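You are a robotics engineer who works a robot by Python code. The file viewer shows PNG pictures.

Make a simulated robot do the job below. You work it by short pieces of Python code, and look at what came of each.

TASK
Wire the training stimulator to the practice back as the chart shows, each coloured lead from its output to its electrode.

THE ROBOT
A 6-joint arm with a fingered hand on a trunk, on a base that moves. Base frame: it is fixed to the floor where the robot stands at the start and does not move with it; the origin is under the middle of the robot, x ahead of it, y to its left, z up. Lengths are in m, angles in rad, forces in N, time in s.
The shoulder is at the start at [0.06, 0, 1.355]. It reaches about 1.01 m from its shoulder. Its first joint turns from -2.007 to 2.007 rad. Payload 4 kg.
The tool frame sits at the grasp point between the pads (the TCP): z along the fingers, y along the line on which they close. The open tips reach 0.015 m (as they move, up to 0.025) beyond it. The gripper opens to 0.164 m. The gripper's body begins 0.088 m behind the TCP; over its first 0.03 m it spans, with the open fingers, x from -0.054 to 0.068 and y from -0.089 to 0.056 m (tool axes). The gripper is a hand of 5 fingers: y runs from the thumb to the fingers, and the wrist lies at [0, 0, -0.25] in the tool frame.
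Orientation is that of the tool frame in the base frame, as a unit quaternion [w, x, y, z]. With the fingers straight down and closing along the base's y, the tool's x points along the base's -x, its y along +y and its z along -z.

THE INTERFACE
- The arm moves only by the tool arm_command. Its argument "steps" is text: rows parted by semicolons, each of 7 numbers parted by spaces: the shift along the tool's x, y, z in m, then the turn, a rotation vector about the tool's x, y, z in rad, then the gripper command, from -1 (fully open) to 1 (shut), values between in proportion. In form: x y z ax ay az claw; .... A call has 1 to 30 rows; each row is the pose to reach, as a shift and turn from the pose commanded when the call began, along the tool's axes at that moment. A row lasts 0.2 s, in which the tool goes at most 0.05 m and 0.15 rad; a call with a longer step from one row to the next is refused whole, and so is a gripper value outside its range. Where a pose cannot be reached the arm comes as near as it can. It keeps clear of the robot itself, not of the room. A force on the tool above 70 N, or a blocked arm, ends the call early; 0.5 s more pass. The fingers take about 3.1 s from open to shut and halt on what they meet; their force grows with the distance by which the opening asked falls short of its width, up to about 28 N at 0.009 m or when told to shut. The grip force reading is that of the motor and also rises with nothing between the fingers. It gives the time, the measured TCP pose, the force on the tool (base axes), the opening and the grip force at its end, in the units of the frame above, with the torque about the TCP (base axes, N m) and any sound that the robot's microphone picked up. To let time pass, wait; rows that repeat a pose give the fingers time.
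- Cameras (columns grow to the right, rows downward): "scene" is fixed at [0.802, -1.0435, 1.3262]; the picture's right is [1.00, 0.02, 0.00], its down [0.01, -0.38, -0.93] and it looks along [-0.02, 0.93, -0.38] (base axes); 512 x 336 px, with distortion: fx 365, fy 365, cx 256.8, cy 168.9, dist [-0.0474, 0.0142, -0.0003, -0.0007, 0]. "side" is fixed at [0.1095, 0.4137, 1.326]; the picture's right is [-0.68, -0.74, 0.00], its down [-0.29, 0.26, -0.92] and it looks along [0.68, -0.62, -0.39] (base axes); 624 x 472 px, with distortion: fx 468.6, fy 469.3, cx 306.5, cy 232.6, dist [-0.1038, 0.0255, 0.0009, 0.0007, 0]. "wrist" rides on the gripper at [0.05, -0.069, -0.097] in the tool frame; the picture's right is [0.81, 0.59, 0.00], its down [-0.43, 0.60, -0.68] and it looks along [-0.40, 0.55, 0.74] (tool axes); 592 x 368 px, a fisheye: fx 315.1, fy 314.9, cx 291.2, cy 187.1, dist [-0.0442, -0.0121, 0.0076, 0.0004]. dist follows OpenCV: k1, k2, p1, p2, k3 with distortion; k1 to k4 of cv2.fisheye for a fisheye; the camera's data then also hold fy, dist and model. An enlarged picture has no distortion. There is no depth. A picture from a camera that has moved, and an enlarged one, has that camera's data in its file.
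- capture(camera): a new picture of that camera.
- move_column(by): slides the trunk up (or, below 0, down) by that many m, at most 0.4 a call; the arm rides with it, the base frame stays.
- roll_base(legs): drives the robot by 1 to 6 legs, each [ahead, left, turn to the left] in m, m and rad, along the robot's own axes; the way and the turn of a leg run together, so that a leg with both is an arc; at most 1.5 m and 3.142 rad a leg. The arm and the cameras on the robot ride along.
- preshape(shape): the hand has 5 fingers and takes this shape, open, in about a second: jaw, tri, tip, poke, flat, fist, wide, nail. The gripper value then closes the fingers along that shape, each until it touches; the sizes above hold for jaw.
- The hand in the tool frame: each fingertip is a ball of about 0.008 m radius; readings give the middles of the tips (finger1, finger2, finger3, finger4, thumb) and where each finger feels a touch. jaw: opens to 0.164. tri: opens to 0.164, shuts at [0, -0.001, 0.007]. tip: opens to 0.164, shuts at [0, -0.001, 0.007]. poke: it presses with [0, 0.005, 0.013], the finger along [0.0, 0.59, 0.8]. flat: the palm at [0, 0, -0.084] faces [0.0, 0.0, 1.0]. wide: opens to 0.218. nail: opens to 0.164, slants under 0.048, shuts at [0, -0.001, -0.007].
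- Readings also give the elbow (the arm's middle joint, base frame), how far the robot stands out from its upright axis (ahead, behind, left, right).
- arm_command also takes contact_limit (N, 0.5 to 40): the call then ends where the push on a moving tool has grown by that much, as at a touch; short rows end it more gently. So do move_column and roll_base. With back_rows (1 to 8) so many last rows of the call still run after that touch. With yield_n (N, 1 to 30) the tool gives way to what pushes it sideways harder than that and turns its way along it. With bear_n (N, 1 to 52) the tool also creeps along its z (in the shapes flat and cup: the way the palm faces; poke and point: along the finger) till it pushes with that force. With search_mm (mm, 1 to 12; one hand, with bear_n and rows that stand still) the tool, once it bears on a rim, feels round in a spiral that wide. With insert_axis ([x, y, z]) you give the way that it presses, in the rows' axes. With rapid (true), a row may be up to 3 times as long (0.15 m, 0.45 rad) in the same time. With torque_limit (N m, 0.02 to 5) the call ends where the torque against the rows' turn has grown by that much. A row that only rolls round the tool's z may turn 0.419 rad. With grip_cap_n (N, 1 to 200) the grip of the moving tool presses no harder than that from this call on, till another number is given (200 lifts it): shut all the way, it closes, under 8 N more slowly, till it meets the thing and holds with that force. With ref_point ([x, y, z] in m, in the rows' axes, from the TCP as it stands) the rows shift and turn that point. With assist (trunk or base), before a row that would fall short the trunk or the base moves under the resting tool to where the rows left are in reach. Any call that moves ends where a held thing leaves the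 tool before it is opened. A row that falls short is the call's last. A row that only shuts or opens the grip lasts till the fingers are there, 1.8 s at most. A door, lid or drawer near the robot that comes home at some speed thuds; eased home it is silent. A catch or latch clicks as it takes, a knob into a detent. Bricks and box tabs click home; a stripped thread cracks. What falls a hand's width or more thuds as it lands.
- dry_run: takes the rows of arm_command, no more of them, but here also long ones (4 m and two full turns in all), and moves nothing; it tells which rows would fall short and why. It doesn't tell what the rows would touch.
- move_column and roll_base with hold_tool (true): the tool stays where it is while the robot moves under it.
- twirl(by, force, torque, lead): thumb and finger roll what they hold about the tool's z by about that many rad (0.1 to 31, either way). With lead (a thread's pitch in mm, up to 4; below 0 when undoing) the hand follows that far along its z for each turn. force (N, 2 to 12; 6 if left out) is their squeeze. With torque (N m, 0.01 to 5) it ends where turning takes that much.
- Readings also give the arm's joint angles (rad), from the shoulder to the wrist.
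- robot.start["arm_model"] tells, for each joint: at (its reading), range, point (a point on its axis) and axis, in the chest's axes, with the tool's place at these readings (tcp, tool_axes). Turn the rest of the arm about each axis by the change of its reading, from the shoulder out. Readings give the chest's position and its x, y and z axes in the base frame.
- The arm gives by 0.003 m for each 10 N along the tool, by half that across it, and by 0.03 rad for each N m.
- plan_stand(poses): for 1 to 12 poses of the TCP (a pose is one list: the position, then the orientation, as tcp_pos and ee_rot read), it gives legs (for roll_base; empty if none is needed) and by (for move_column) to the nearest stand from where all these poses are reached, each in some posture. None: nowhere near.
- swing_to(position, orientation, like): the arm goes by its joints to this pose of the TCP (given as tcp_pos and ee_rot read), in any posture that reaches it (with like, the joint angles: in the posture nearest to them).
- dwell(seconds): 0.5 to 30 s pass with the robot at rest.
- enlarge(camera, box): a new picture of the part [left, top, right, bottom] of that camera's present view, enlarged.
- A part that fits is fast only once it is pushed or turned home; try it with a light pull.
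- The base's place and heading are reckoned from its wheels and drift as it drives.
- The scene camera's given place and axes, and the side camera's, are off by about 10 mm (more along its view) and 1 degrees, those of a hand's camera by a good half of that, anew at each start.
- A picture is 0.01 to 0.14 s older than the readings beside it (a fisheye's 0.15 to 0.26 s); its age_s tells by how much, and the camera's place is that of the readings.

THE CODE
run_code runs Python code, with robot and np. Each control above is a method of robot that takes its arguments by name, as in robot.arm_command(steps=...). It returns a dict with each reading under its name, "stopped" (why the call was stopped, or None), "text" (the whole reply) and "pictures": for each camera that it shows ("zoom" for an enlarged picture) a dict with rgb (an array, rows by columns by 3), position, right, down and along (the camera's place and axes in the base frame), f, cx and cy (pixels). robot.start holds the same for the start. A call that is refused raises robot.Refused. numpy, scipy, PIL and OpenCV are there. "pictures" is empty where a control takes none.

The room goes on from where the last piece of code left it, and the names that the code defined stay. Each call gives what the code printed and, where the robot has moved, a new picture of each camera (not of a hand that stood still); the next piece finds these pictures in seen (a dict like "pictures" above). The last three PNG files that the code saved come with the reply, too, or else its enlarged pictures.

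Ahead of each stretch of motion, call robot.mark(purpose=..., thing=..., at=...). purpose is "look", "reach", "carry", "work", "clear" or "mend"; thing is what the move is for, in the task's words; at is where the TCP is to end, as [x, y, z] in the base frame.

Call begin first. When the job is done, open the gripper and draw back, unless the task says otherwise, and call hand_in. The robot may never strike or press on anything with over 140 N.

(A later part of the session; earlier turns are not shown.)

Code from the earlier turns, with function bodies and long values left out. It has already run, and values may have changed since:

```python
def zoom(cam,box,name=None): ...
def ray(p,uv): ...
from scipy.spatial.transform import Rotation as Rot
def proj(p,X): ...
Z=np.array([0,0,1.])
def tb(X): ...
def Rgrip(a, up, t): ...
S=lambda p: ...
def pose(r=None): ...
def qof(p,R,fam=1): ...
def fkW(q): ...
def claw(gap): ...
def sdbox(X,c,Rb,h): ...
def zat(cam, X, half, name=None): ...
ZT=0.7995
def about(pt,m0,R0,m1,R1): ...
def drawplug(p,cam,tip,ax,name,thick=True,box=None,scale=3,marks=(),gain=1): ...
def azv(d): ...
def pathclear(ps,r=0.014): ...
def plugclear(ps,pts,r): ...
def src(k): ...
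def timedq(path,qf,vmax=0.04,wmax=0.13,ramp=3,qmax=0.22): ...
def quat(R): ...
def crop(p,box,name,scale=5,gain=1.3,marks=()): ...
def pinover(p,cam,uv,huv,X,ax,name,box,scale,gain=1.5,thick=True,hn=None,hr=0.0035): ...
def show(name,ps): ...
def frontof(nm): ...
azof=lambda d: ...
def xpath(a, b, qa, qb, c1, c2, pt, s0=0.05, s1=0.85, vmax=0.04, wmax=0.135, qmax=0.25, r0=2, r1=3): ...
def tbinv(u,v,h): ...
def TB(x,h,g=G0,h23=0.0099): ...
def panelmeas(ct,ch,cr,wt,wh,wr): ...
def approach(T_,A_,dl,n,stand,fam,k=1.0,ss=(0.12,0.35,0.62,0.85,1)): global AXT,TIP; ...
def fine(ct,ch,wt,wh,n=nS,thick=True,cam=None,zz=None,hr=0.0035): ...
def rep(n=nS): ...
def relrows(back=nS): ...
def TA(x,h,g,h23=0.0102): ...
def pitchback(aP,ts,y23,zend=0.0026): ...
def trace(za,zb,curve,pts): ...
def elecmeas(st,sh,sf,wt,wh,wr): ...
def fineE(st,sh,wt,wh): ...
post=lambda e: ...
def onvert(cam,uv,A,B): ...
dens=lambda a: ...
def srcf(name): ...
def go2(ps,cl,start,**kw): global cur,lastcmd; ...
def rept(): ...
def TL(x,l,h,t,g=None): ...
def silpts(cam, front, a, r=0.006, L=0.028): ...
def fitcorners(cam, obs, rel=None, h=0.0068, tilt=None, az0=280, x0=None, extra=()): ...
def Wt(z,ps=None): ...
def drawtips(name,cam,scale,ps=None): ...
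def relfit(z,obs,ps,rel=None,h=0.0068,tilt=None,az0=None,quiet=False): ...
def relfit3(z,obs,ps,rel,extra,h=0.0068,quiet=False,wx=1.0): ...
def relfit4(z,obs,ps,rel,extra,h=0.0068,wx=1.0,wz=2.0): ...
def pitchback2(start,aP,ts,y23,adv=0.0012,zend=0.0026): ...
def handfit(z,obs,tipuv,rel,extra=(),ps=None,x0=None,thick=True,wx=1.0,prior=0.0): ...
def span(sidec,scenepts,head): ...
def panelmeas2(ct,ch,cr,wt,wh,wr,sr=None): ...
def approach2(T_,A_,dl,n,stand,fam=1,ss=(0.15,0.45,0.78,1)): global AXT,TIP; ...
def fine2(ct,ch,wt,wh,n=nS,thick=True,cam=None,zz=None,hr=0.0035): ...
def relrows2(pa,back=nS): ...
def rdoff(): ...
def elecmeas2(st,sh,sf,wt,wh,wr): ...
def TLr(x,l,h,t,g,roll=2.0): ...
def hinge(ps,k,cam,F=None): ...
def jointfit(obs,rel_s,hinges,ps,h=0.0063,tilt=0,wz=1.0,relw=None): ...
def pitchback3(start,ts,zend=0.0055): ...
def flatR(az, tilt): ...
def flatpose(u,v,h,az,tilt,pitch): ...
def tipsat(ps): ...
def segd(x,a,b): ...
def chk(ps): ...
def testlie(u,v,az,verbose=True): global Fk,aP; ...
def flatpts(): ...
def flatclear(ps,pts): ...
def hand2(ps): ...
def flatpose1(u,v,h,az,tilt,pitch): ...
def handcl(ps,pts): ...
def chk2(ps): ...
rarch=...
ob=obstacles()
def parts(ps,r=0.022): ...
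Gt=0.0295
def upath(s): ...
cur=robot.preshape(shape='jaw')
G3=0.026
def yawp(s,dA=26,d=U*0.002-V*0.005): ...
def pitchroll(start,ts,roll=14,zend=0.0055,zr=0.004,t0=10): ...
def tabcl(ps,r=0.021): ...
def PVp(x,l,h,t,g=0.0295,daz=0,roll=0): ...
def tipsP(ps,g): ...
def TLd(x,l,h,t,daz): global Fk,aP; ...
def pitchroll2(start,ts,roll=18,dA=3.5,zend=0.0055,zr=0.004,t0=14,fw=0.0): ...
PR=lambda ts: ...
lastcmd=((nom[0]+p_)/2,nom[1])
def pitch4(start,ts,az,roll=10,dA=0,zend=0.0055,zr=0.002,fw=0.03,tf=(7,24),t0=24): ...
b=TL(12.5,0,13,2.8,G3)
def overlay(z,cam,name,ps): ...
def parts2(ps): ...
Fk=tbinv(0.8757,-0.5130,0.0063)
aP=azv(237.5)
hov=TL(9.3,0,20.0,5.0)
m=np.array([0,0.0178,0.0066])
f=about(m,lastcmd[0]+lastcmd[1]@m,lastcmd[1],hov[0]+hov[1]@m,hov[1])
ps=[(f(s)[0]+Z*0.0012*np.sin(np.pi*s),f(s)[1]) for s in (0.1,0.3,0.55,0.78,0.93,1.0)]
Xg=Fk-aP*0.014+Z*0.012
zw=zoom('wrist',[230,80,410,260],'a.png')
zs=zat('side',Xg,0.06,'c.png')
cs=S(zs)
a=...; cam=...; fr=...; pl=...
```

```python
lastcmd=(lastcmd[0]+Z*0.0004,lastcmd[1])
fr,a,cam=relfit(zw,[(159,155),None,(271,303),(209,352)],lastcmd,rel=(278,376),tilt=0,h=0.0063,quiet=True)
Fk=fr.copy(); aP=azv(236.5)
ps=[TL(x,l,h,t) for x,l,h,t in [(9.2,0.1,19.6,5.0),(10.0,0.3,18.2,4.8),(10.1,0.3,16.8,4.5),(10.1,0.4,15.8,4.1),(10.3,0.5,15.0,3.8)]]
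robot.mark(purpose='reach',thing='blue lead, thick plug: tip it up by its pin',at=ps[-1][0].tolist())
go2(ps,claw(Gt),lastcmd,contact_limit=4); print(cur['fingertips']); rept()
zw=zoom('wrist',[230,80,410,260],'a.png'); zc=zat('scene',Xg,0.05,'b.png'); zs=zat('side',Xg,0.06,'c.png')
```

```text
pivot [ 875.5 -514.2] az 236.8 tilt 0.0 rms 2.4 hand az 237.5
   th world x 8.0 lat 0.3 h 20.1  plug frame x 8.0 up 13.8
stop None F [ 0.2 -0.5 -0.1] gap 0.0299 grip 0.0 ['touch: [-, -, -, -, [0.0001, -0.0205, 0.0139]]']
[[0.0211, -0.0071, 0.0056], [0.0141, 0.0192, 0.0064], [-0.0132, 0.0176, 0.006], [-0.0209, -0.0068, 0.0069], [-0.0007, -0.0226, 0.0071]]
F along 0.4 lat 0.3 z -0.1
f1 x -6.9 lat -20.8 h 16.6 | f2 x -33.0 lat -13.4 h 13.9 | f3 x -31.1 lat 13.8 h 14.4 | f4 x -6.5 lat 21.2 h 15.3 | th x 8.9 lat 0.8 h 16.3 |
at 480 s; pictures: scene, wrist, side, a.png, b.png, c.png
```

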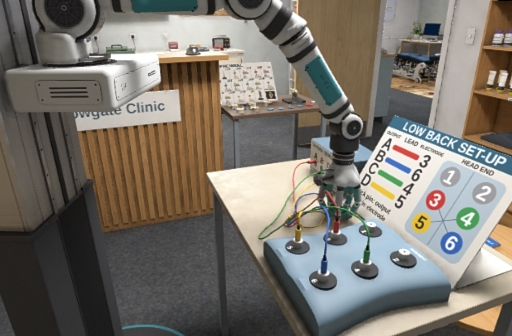

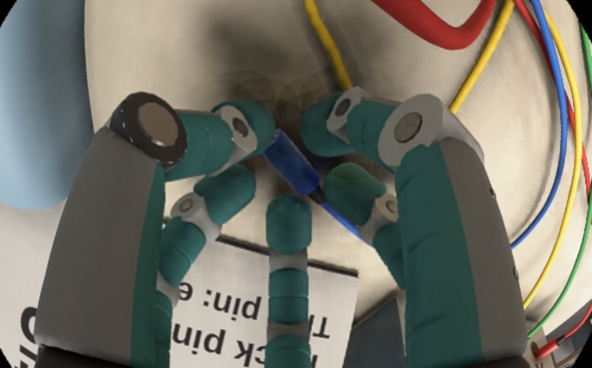

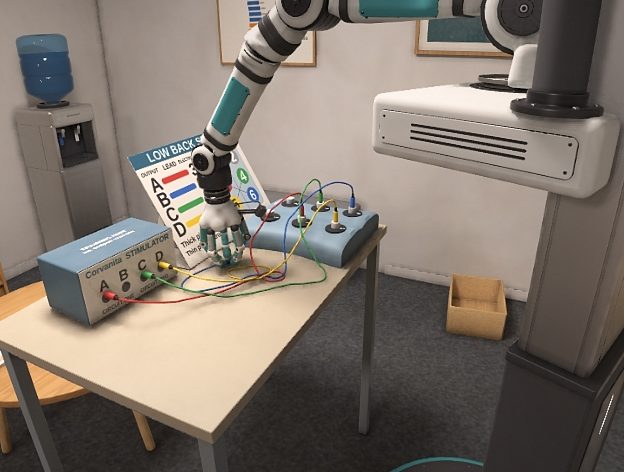

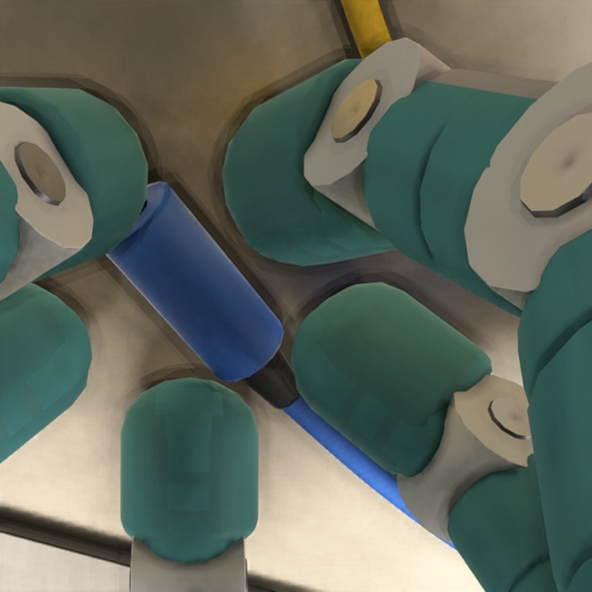

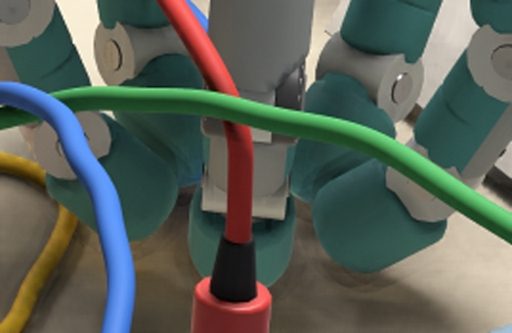

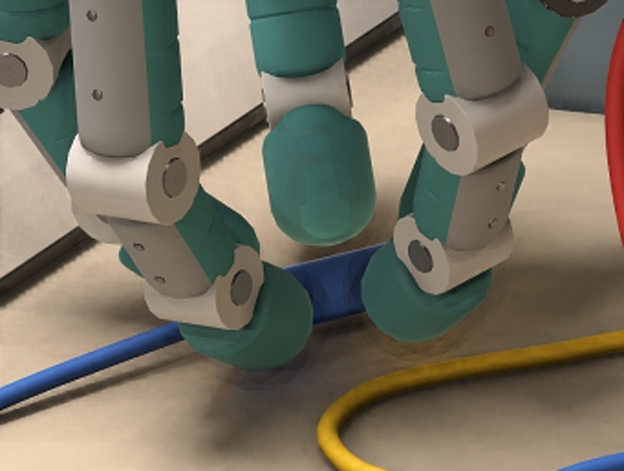

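```python
rdoff()
pl=(lastcmd[0]+Z*0.001,lastcmd[1])
_=relfit(zw,[(163,182),None,(283,330),(221,378)],pl,rel=(291,402),tilt=2,h=0.0063)
ps=[TL(x,l,h,t) for x,l,h,t in [(10.3,0.5,14.2,3.7),(10.3,0.5,13.4,3.6)]]
go2(ps,claw(Gt),lastcmd,contact_limit=4); print(cur['fingertips']); rept()
zw=zoom('wrist',[230,80,410,260],'a.png'); zc=zat('scene',Xg,0.05,'b.png'); zs=zat('side',Xg,0.06,'c.png')
```

```text
reading-cmd [0.0006 0.0011 0.0014] cam-cmd [0.0001 0.0034 0.0004]
pivot [ 876.7 -514.5] az 237.6 tilt 2.0 rms 2.8 hand az 236.5
   f1 world x -5.4 lat -21.7 h 16.2  plug frame x -5.9 up 9.7
   f2 world x -31.4 lat -14.2 h 13.6  plug frame x -31.9 up 6.2
   f3 world x -29.3 lat 13.1 h 14.1  plug frame x -29.8 up 6.8
   f4 world x -4.7 lat 20.3 h 14.8  plug frame x -5.2 up 8.4
   th world x 10.6 lat -0.2 h 15.7  plug frame x 10.1 up 9.8
stop None F [-0.6  0.3 -0.3] gap 0.03 grip 0.1 ['touch: [-, -, -, -, [0.0002, -0.0191, 0.0133]]']
[[0.0211, -0.0071, 0.0056], [0.0141, 0.0192, 0.0064], [-0.0132, 0.0176, 0.006], [-0.0209, -0.0068, 0.0069], [-0.0007, -0.0226, 0.0071]]
F along -0.2 lat -0.6 z -0.3
f1 x -6.7 lat -21.8 h 14.0 | f2 x -32.8 lat -14.5 h 11.3 | f3 x -30.9 lat 12.8 h 11.8 | f4 x -6.4 lat 20.2 h 12.7 | th x 9.1 lat -0.2 h 13.7 |
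at 481 s; pictures: scene, wrist, side, a.png, b.png, c.png
```

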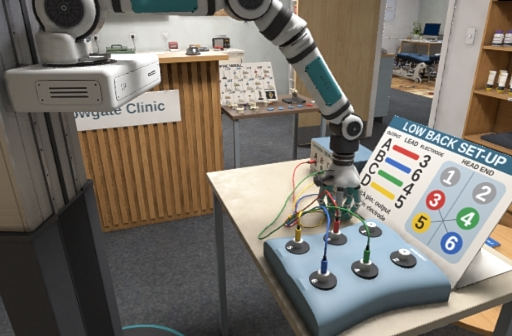

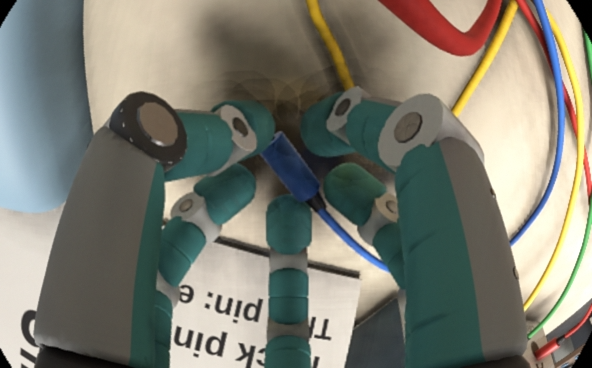

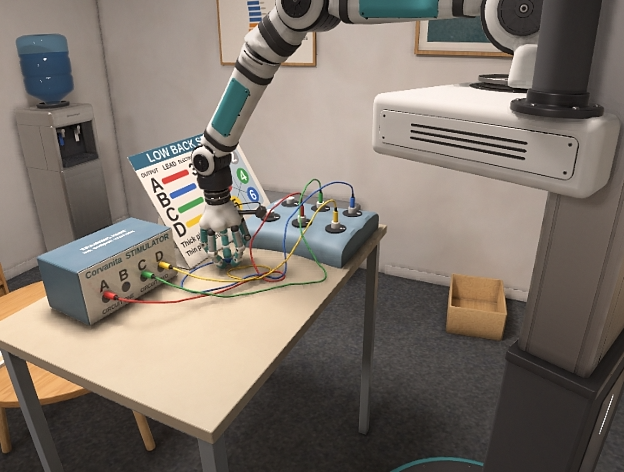

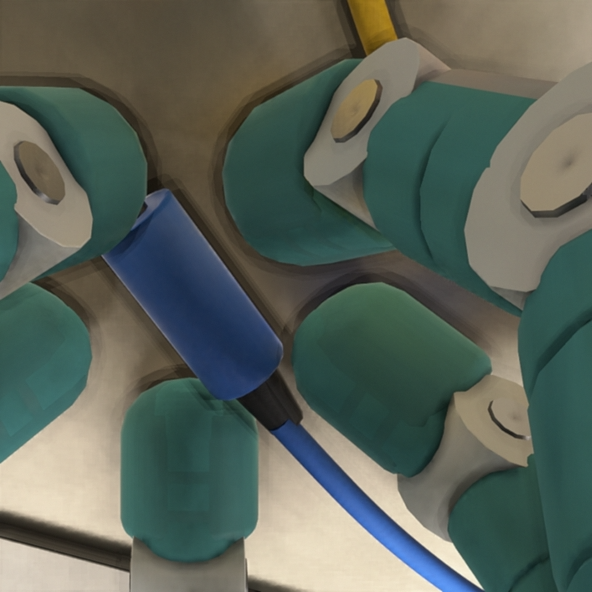

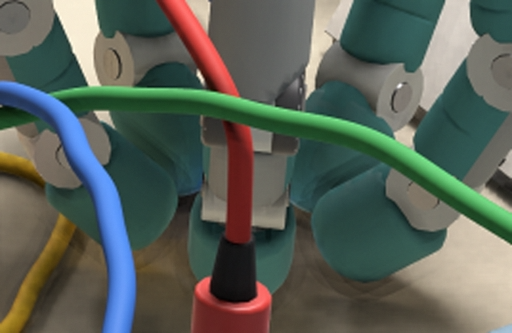

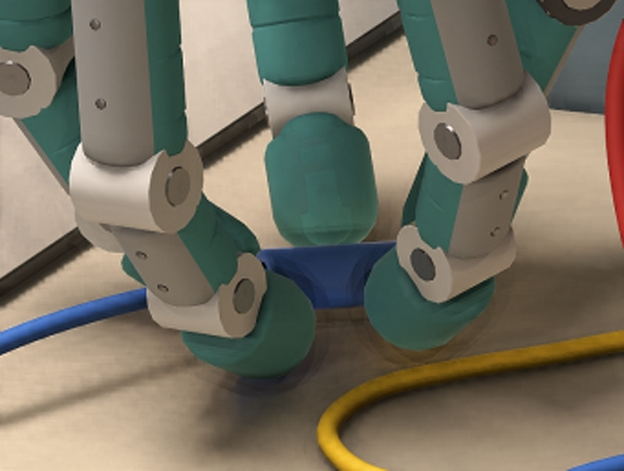

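```python
ps=[TL(x,l,h,t) for x,l,h,t in [(11.0,0.6,12.9,3.3),(12.1,0.7,12.3,3.0),(13.1,0.8,11.9,2.7)]]
go2(ps,claw(Gt),lastcmd,contact_limit=4); print(cur['fingertips']); rept()
zw=zoom('wrist',[230,80,410,260],'a.png'); zc=zat('scene',Xg,0.05,'b.png'); zs=zat('side',Xg,0.06,'c.png')
```

```text
stop None F [-0.2 -0.5 -0.1] gap 0.0299 grip 0.1 []
[[0.0211, -0.0071, 0.0056], [0.0141, 0.0192, 0.0064], [-0.0132, 0.0176, 0.006], [-0.0209, -0.0068, 0.0069], [-0.0007, -0.0226, 0.0071]]
F along 0.5 lat -0.1 z -0.1
f1 x -3.7 lat -21.0 h 11.9 | f2 x -29.8 lat -13.7 h 9.6 | f3 x -27.9 lat 13.6 h 10.2 | f4 x -3.4 lat 21.0 h 10.6 | th x 12.2 lat 0.6 h 11.3 |
at 482 s; pictures: scene, wrist, side, a.png, b.png, c.png
```

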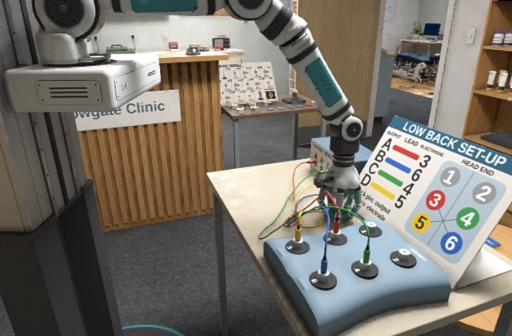

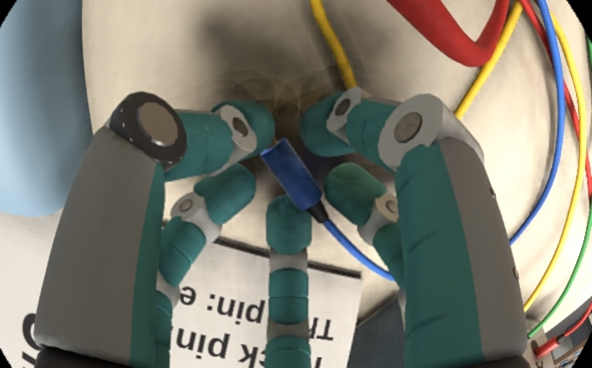

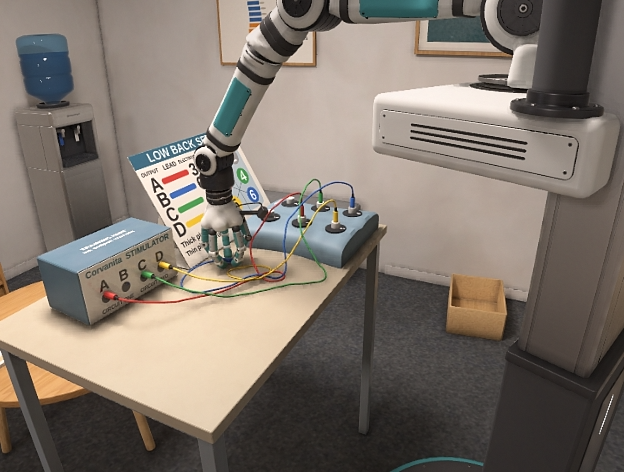

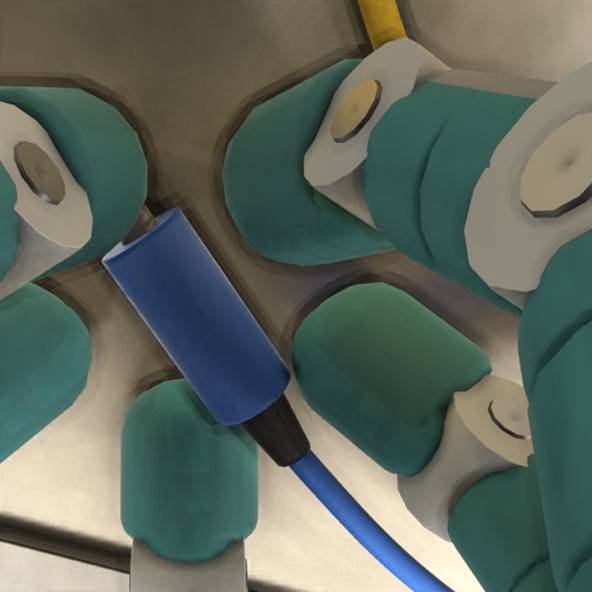

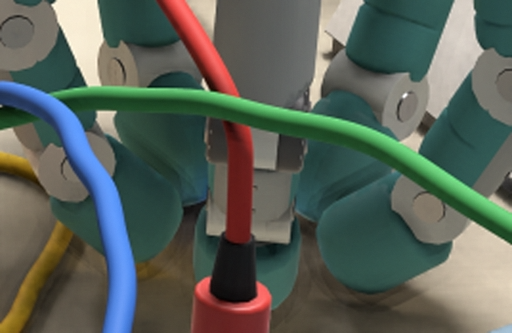

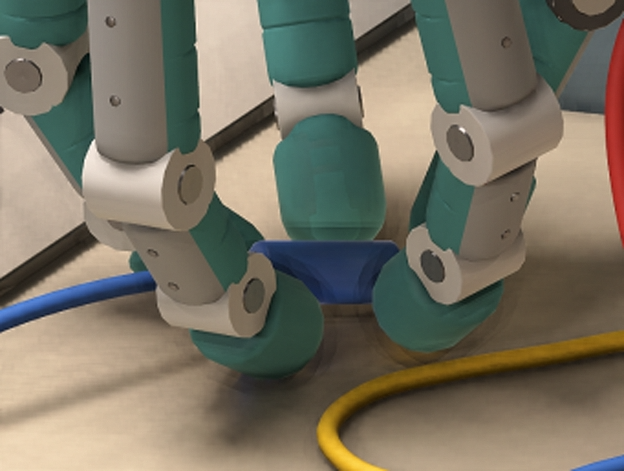

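```python
rdoff()
cs=S(zs); print([proj(cs,hinge(lastcmd,k,cs))[0].round(0) for k in (0,1)])
for dz in (0,0.001):
    fr,a,cam=relfit(zw,[(177,208),(103,261),(290,375),(219,422)],(lastcmd[0]+Z*dz,lastcmd[1]),rel=(295,459),h=0.0063)
# tilt from the side view: slope of the body's top edge
def sidetilt(zs,uvA,uvB,c,az):
    cs=S(zs); n=np.cross(Z,azv(az)); X=[]
    for uv in (uvA,uvB):
        o,d=ray(cs,uv); X.append(o+d*((c-o)@n)/(d@n))
    d=X[0]-X[1]; return np.degrees(np.arcsin(d[2]/np.linalg.norm(d))),[tb(x).round(4) for x in X]
print(sidetilt(zs,(258,241),(392,241),fr,237))
drawplug(zw,cam,fr+a*0.009,a,'a.png',thick=True,scale=1.5); drawtips('a.png',cam,1.5,(lastcmd[0]+Z*dz,lastcmd[1]))
```

```text
reading-cmd [-0.      0.0011 -0.0005] cam-cmd [ 0.0004  0.0027 -0.0003]
[array([428., 263.]), array([261., 296.])]
pivot [ 876.4 -514. ] az 236.9 tilt 17.2 rms 1.1 hand az 236.5
   f1 world x -2.1 lat -20.9 h 12.4  plug frame x -5.6 up 4.9
   f2 world x -28.3 lat -13.8 h 10.3  plug frame x -30.0 up -4.8
   f3 world x -26.5 lat 13.5 h 10.8  plug frame x -28.4 up -3.8
   f4 world x -2.0 lat 21.1 h 11.0  plug frame x -5.1 up 3.7
   th world x 13.6 lat 0.8 h 11.6  plug frame x 9.7 up 8.8
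pivot [ 877.1 -513.8] az 237.5 tilt 18.6 rms 1.1 hand az 236.5
   f1 world x -1.7 lat -21.4 h 13.4  plug frame x -5.8 up 5.8
   f2 world x -27.8 lat -13.9 h 11.3  plug frame x -29.9 up -4.4
   f3 world x -25.8 lat 13.3 h 11.8  plug frame x -28.1 up -3.3
   f4 world x -1.2 lat 20.6 h 12.0  plug frame x -4.9 up 4.8
   th world x 14.2 lat 0.1 h 12.6  plug frame x 9.6 up 10.2
(np.float64(14.984934826253772), [array([ 0.8905, -0.4932,  0.019 ]), array([ 0.8757, -0.5159,  0.0118])])
at 482 s; pictures: a.png
```

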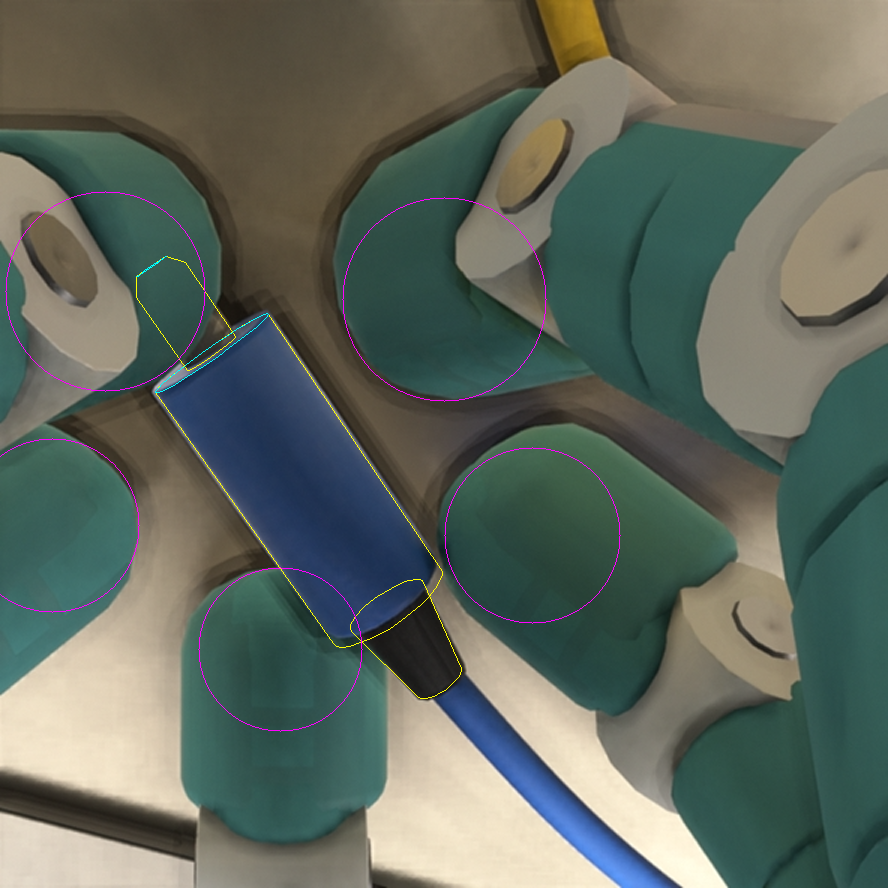

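```python
ps=[TL(x,l,h,t) for x,l,h,t in [(13.0,0.6,11.4,2.0),(12.9,0.5,10.9,1.4)]]
go2(ps,claw(Gt),lastcmd,contact_limit=4); print(cur['fingertips']); rept()
zw=zoom('wrist',[230,80,410,260],'a.png'); zc=zat('scene',Xg,0.05,'b.png'); zs=zat('side',Xg,0.06,'c.png')
```

```text
stop None F [-0.2  0.3 -0.6] gap 0.0304 grip 0.1 ['touch: [-, -, -, -, [-0.0002, -0.0168, 0.0117]]']
[[0.0211, -0.0071, 0.0056], [0.0141, 0.0192, 0.0064], [-0.0132, 0.0176, 0.006], [-0.0209, -0.0068, 0.0069], [-0.0007, -0.0226, 0.0071]]
F along -0.3 lat -0.3 z -0.6
f1 x -2.9 lat -19.8 h 11.0 | f2 x -29.0 lat -12.4 h 9.3 | f3 x -27.0 lat 14.9 h 9.8 | f4 x -2.5 lat 22.2 h 9.8 | th x 13.0 lat 1.8 h 10.1 |
at 483 s; pictures: scene, wrist, side, a.png, b.png, c.png
```

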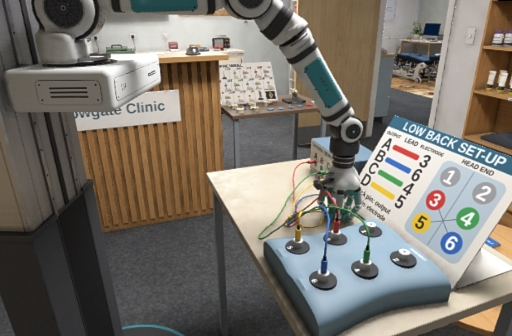

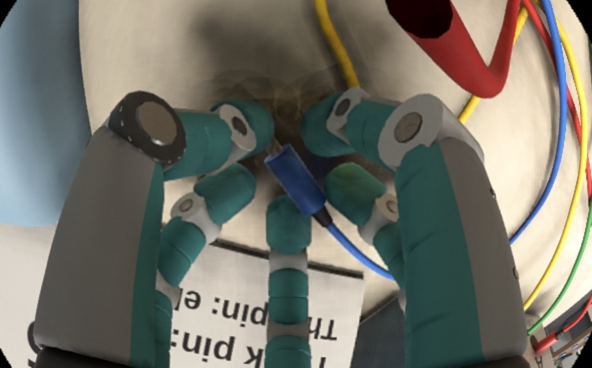

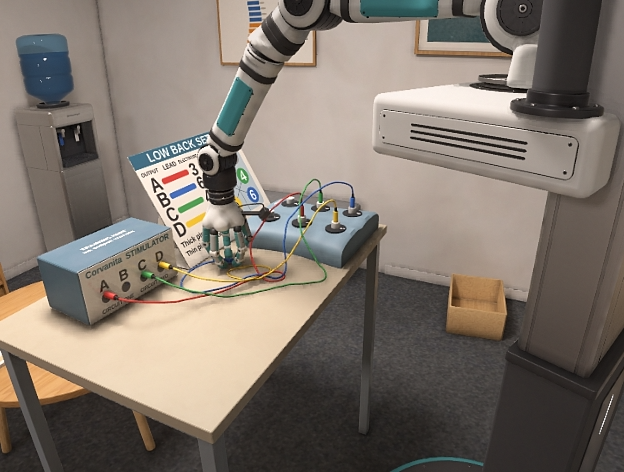

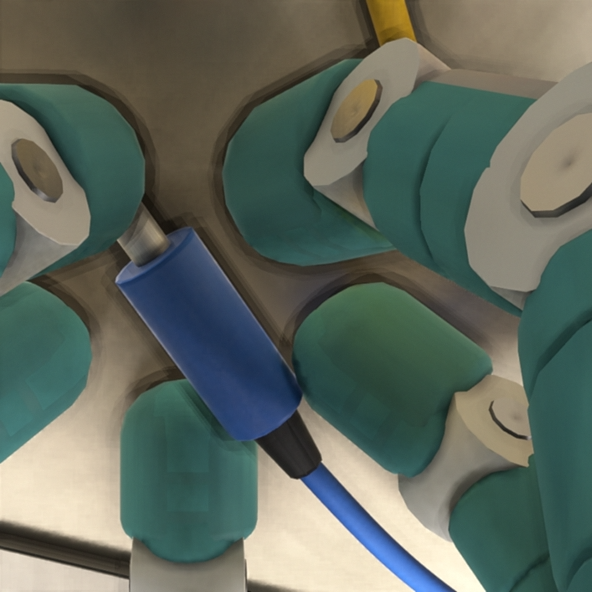

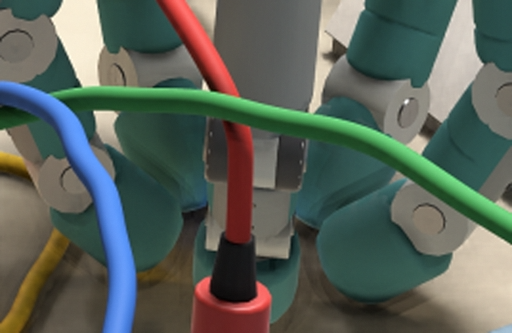

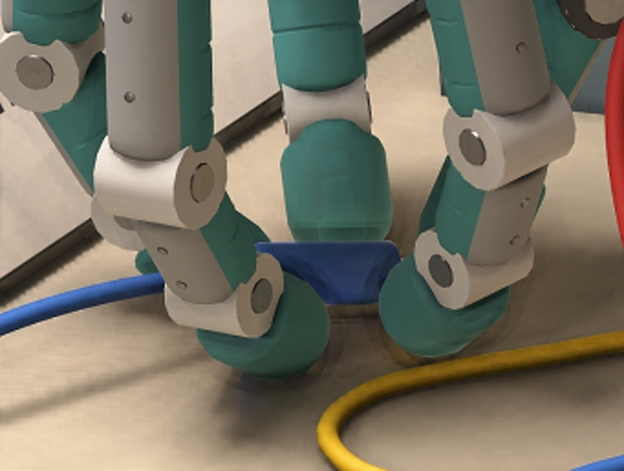

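```python
b0=lastcmd; PVt=np.array([0,0.018,0.006]); m0=b0[0]+b0[1]@PVt
def stay(t,dx=0,dz=0):
    R=Rgrip(aP,Z,np.radians(t)); return m0+aP*dx+Z*dz-R@PVt,R
ps=[stay(1.5,0.0004),stay(1.9,0.0008)]
go2(ps,claw(G3),lastcmd); print(cur['fingertips']); rept()
zw=zoom('wrist',[230,80,410,260],'a.png'); zc=zat('scene',Xg,0.05,'b.png'); zs=zat('side',Xg,0.06,'c.png')
```

```text
stop None F [-1.2 -0.3  0.5] gap 0.029 grip 1.2 ['touch: [-, [0.0065, 0.0188, 0.0118], [-0.0071, 0.0182, 0.0105], -, -]']
[[0.0207, -0.0072, 0.0056], [0.0124, 0.0175, 0.0053], [-0.0133, 0.0171, 0.0061], [-0.0192, -0.0062, 0.0058], [0.0006, -0.0213, 0.0062]]
F along 0.5 lat -1.1 z 0.5
f1 x -1.9 lat -21.2 h 11.8 | f2 x -26.6 lat -12.6 h 11.2 | f3 x -25.9 lat 13.1 h 10.5 | f4 x -2.5 lat 18.8 h 11.7 | th x 12.4 lat -1.2 h 11.9 |
at 484 s; pictures: scene, wrist, side, a.png, b.png, c.png
```

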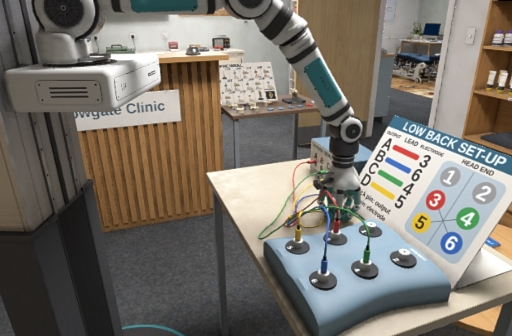

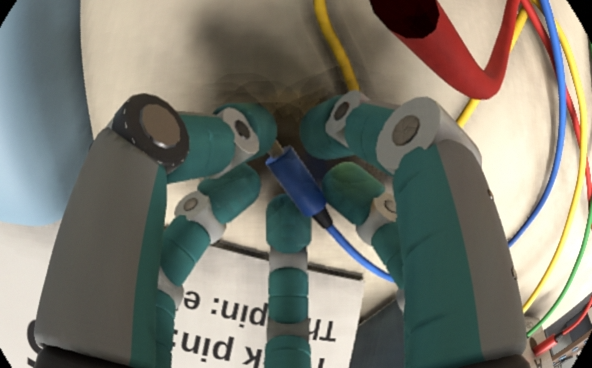

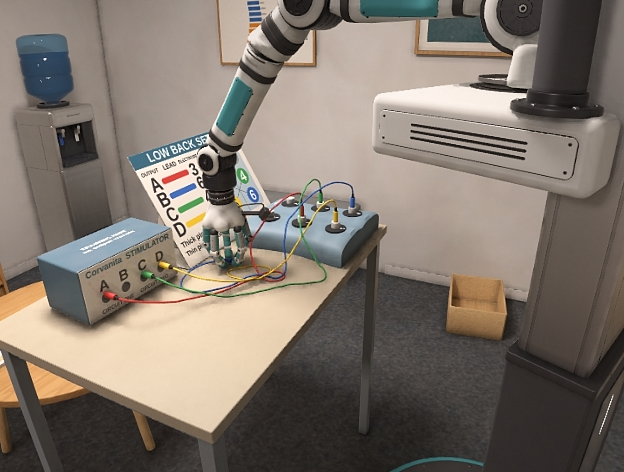

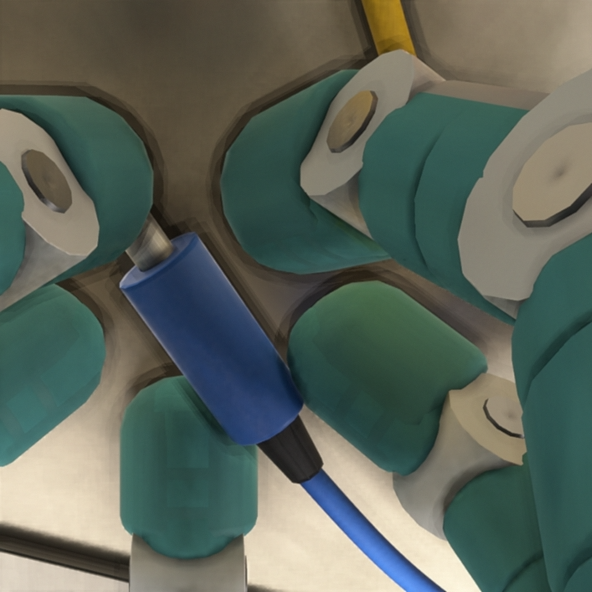

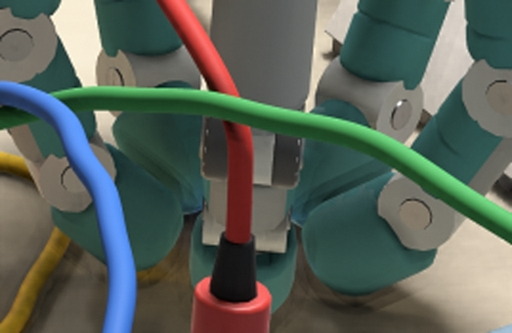

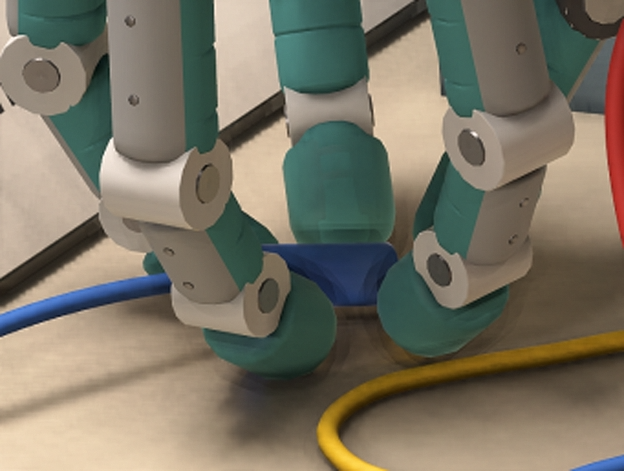

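```python
base=lastcmd
PR=lambda ts:pitch4(base,ts,236.5,12,3.5,zend=0.0055,zr=0.0012,fw=0.018,tf=(5,24),t0=24)
pb_=PR((3.5,10,16,24,35,44,48.5)); pc=pathclear(pb_,0.021); print(pc,[parts2(x) for x in pb_[-2:]],[float(tabcl(x)) for x in pb_],[None if q is None else float(round(q[3],2)) for q in [qof(*x,1) for x in pb_[-2:]]])
ps=PR((3.5,6.5,10.5,15,19,22,24))
ps=[(p_+Z*0.0007,R_) for p_,R_ in ps]
robot.mark(purpose='reach',thing='blue lead, thick plug: lean back for the grip',at=PR((48.5,))[0][0].tolist())
go2(ps,claw(G3),lastcmd,contact_limit=5); print(cur['fingertips']); rept()
Xg=Fk+aP*0.004+Z*0.018
zw=zoom('wrist',[230,80,410,260],'a.png'); zc=zat('scene',Xg,0.05,'b.png'); zs=zat('side',Xg,0.06,'c.png')
```

```text
{'table': 0.0029, 'chart': 0.0107, 'stim': 0.0001} [(16, -0.158), (9, -0.158)] [2.9, 3.4, 4.0, 4.9, 5.9, 5.5, 4.2] [0.6, 0.4]
stop stopped in row 7: the held thing left the tool; the commanded pose is now the measured one F [-0.8  0.3 -0.4] gap 0.0281 grip 1.0 ['touch: [-, [0.0051, 0.0163, 0.0057], [-0.0068, 0.0165, 0.0046], -, -]']
[[0.0196, -0.0071, 0.0066], [0.0137, 0.017, 0.006], [-0.0133, 0.0171, 0.0061], [-0.0192, -0.0062, 0.0058], [0.0006, -0.0213, 0.0062]]
F along -0.1 lat -0.8 z -0.4
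f1 x 14.6 lat -17.7 h 22.2 | f2 x -8.3 lat -12.9 h 13.8 | f3 x -9.6 lat 14.1 h 13.8 | f4 x 11.6 lat 21.0 h 22.8 | th x 26.6 lat 1.8 h 28.0 |
at 486 s; pictures: scene, wrist, side, a.png, b.png, c.png
```

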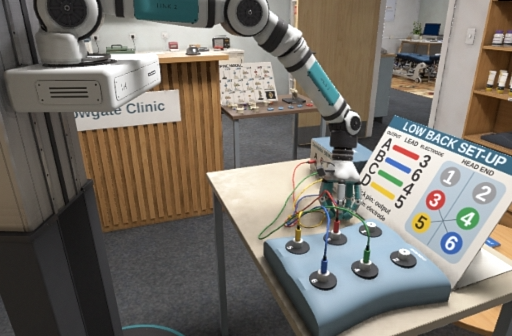

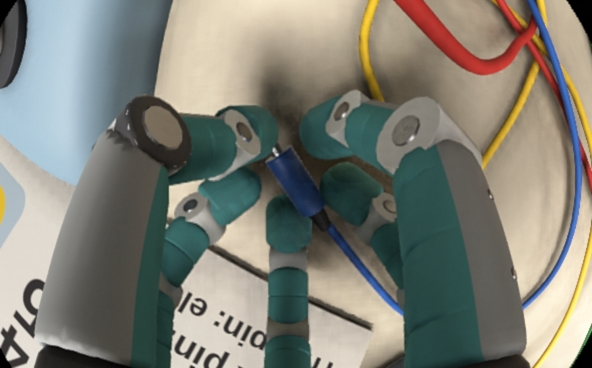

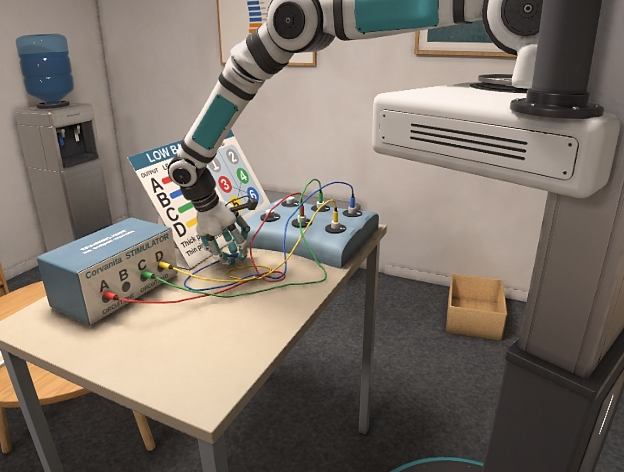

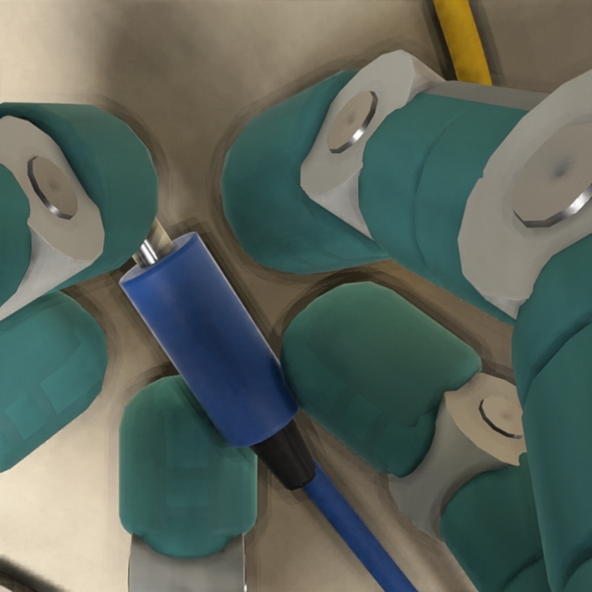

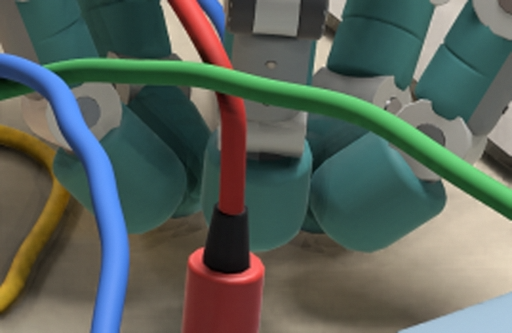

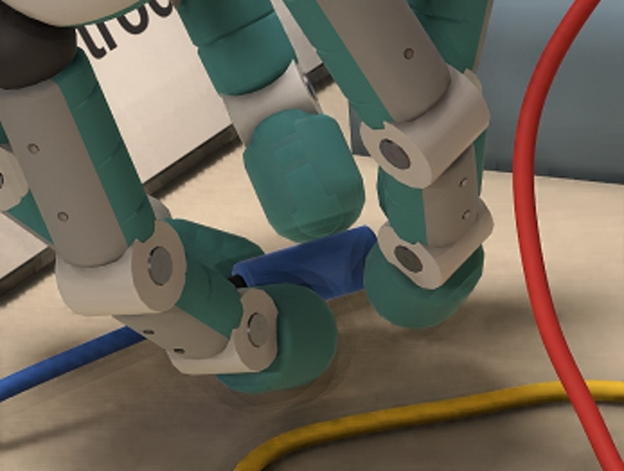

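```python
p_,R_=pose()
errs=[(np.degrees(np.linalg.norm(Rot.from_matrix(PR((t,))[0][1].T@R_).as_rotvec())),t) for t in np.arange(18,25,0.25)]; tnow=min(errs)[1]; print(min(errs))
nom=PR((tnow,))[0]; nom=(nom[0]+Z*0.0007,nom[1]); print('read-nom',tb(p_-nom[0]+Z*ZT).round(4)); rdoff()
ps=[(p+Z*0.0004,R) for p,R in PR((tnow+2.5,tnow+7,tnow+12,38,40))]
go2(ps,claw(G3),nom,contact_limit=5); print(cur['fingertips']); rept()
Xg=Fk+aP*0.004+Z*0.02
zw=zoom('wrist',[230,80,410,260],'a.png'); zc=zat('scene',Xg,0.05,'b.png'); zs=zat('side',Xg,0.06,'c.png')
```

```text
(np.float64(0.5751448183213942), np.float64(22.0))
read-nom [-0.0008  0.0005  0.0005]
reading-cmd [-0.0004  0.0012 -0.0002] cam-cmd [-0.0013 -0.0022 -0.0012]
stop None F [-0.4 -0.8  0.6] gap 0.0281 grip 1.2 ['touch: [-, [0.0044, 0.017, 0.0045], [-0.0064, 0.0159, 0.0052], -, -]']
[[0.0196, -0.0071, 0.0066], [0.0137, 0.017, 0.006], [-0.0133, 0.0171, 0.0061], [-0.0192, -0.0062, 0.0058], [0.0006, -0.0213, 0.0062]]
F along 0.9 lat -0.2 z 0.6
f1 x 11.9 lat -19.0 h 29.4 | f2 x -7.3 lat -12.1 h 15.4 | f3 x -8.8 lat 14.6 h 19.1 | f4 x 8.7 lat 19.3 h 35.0 | th x 21.6 lat -1.0 h 41.5 |
at 487 s; pictures: scene, wrist, side, a.png, b.png, c.png
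```

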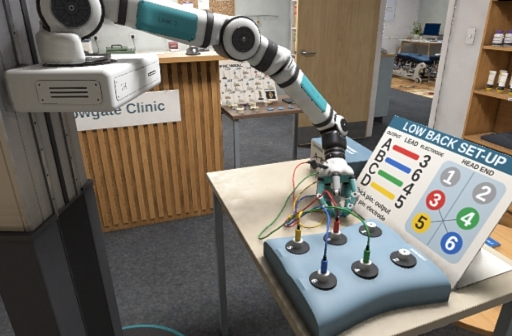

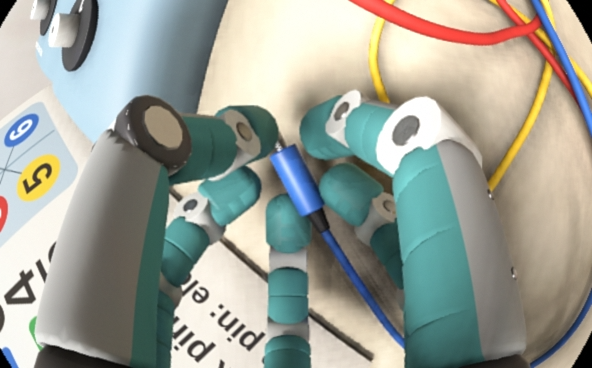

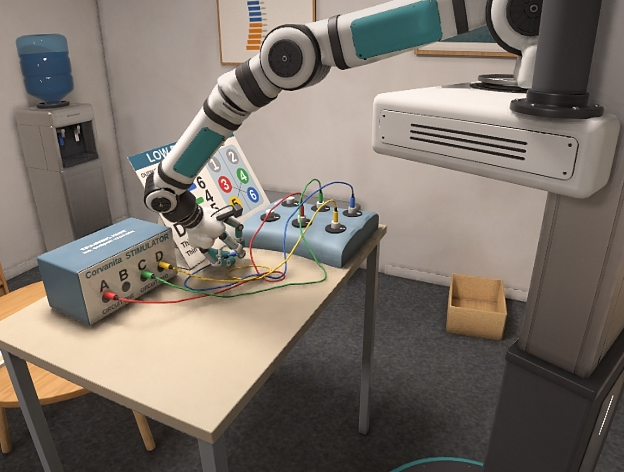

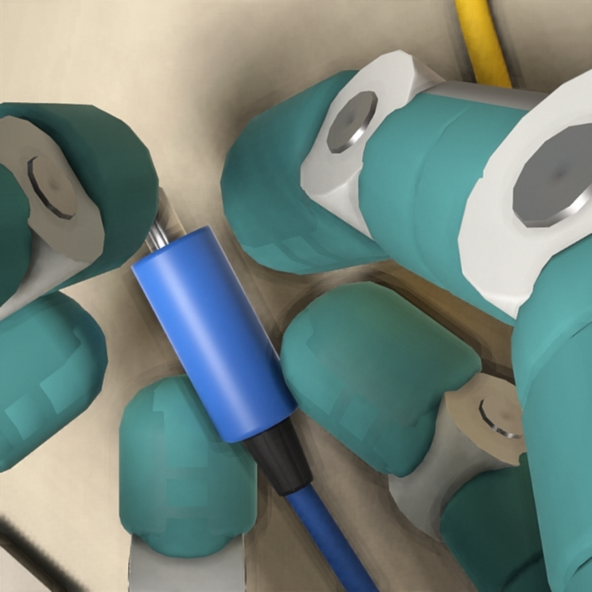

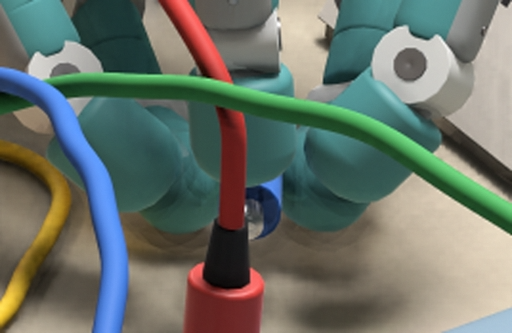

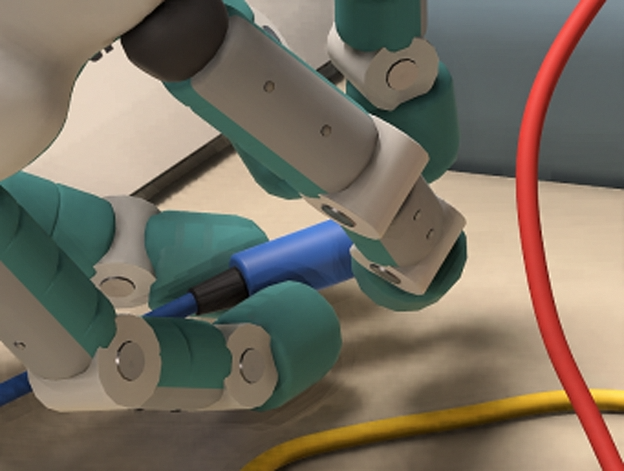

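```python
rdoff()
fit=handfit(zw,[(208,226),(132,267),(298,407),(226,441)],None,(298,488),[(S(zs),-0.037,(193,302)),(S(zs),-0.027,(239,280))],ps=lastcmd,x0=[0,-8,15,32,0],wx=0.5)
print(parts2(lastcmd),[parts2(x) for x in PR((44,48.5,52,55))],[None if q is None else float(round(q[3],2)) for q in [qof(*x,1) for x in PR((44,48.5,52,55))]])
print(cur['joint angles'])
```

```text
reading-cmd [-0.0001  0.0007  0.0008] cam-cmd [-0.      0.0018  0.0001]
front [ 0.5 -4.8 15.5] t 33.2 yaw 1.6 rms 1.9 [ 2.  1. -1.  1.  4. -4. -2.  2. -2. -1. -1. -1. -0.  1. -0.]
TIP [ 0.0008 -0.0123  0.0205] AX [ 0.028 -0.836  0.547] world elev 6.5
   f1 behind front 2.4  lateral 19.1  above 8.7  dist 21.0
   f2 behind front 23.1  lateral 13.8  above -4.0  dist 14.4
   f3 behind front 23.9  lateral -13.2  above -4.1  dist 13.8
   f4 behind front 4.7  lateral -19.6  above 8.9  dist 21.5
   th behind front -8.7  lateral -0.2  above 16.8  dist 16.8
(24, -0.158) [(16, -0.158), (9, -0.158), (1, -0.186), (-5, -0.186)] [0.6, 0.41, None, None]
[-0.473, 1.651, 0.0, 0.723, -0.675, 1.215, -0.508]
at 487 s; pictures: none, as the robot has not moved
```

```python
PR2=lambda ts:pitch4(base,ts,236.5,12,3.5,zend=0.0055,zr=0.0012,fw=0.018,tf=(5,24),t0=24)
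def extra(ps_,k):
    p,R=ps_; PV=np.array([0,0.017,0.005]); m=p+R@PV; a=azv(240); Q=Rot.from_rotvec(a*np.radians(2.0*k)).as_matrix()
    if (Q@Z)@np.cross(Z,a)>0: Q=Q.T
    R2=Q@R; return m+Z*(0.0004+0.0008*k)+a*0.003*k-R2@PV,R2
ps=[extra(x,k) for x,k in zip(PR2((42,45.5,48.3,49.5)),(0.2,0.55,0.87,1.0))]
print([parts2(x) for x in ps],[float(tabcl(x)) for x in ps],[None if q is None else float(round(q[3],2)) for q in [qof(*x,1) for x in ps]],pathclear(ps,0.021))
go2(ps,claw(G3),lastcmd,contact_limit=5); print(cur['fingertips']); rept(); print(cur['joint angles'])
zw=zoom('wrist',[230,90,410,270],'a.png'); zc=zat('scene',Xg+Z*0.06,0.16,'b.png'); zs=zat('side',Xg,0.06,'c.png')
```

```text
[(21, -0.158), (16, -0.158), (14, -0.186), (11, -0.186)] [6.5, 5.5, 4.7, 4.5] [0.68, 0.6, 0.52, 0.46] {'table': 0.0044, 'chart': 0.0129, 'stim': 0.0024}
stop None F [-0.3 -0.3 -0.4] gap 0.0281 grip 0.9 ['touch: [-, [0.0042, 0.0157, 0.0048], [-0.0067, 0.0159, 0.0047], -, -]']
[[0.0196, -0.0071, 0.0066], [0.0137, 0.017, 0.006], [-0.0133, 0.0171, 0.0061], [-0.0192, -0.0062, 0.0058], [0.0006, -0.0213, 0.0062]]
F along 0.4 lat -0.2 z -0.4
f1 x 12.4 lat -21.0 h 32.9 | f2 x -4.2 lat -11.8 h 16.9 | f3 x -5.6 lat 14.4 h 23.4 | f4 x 9.2 lat 16.6 h 42.2 | th x 20.5 lat -4.8 h 48.3 | 
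[-0.522, 1.808, 0.0, 0.483, -0.78, 1.412, -0.426]
at 488 s; pictures: scene, wrist, side, a.png, b.png, c.png
```

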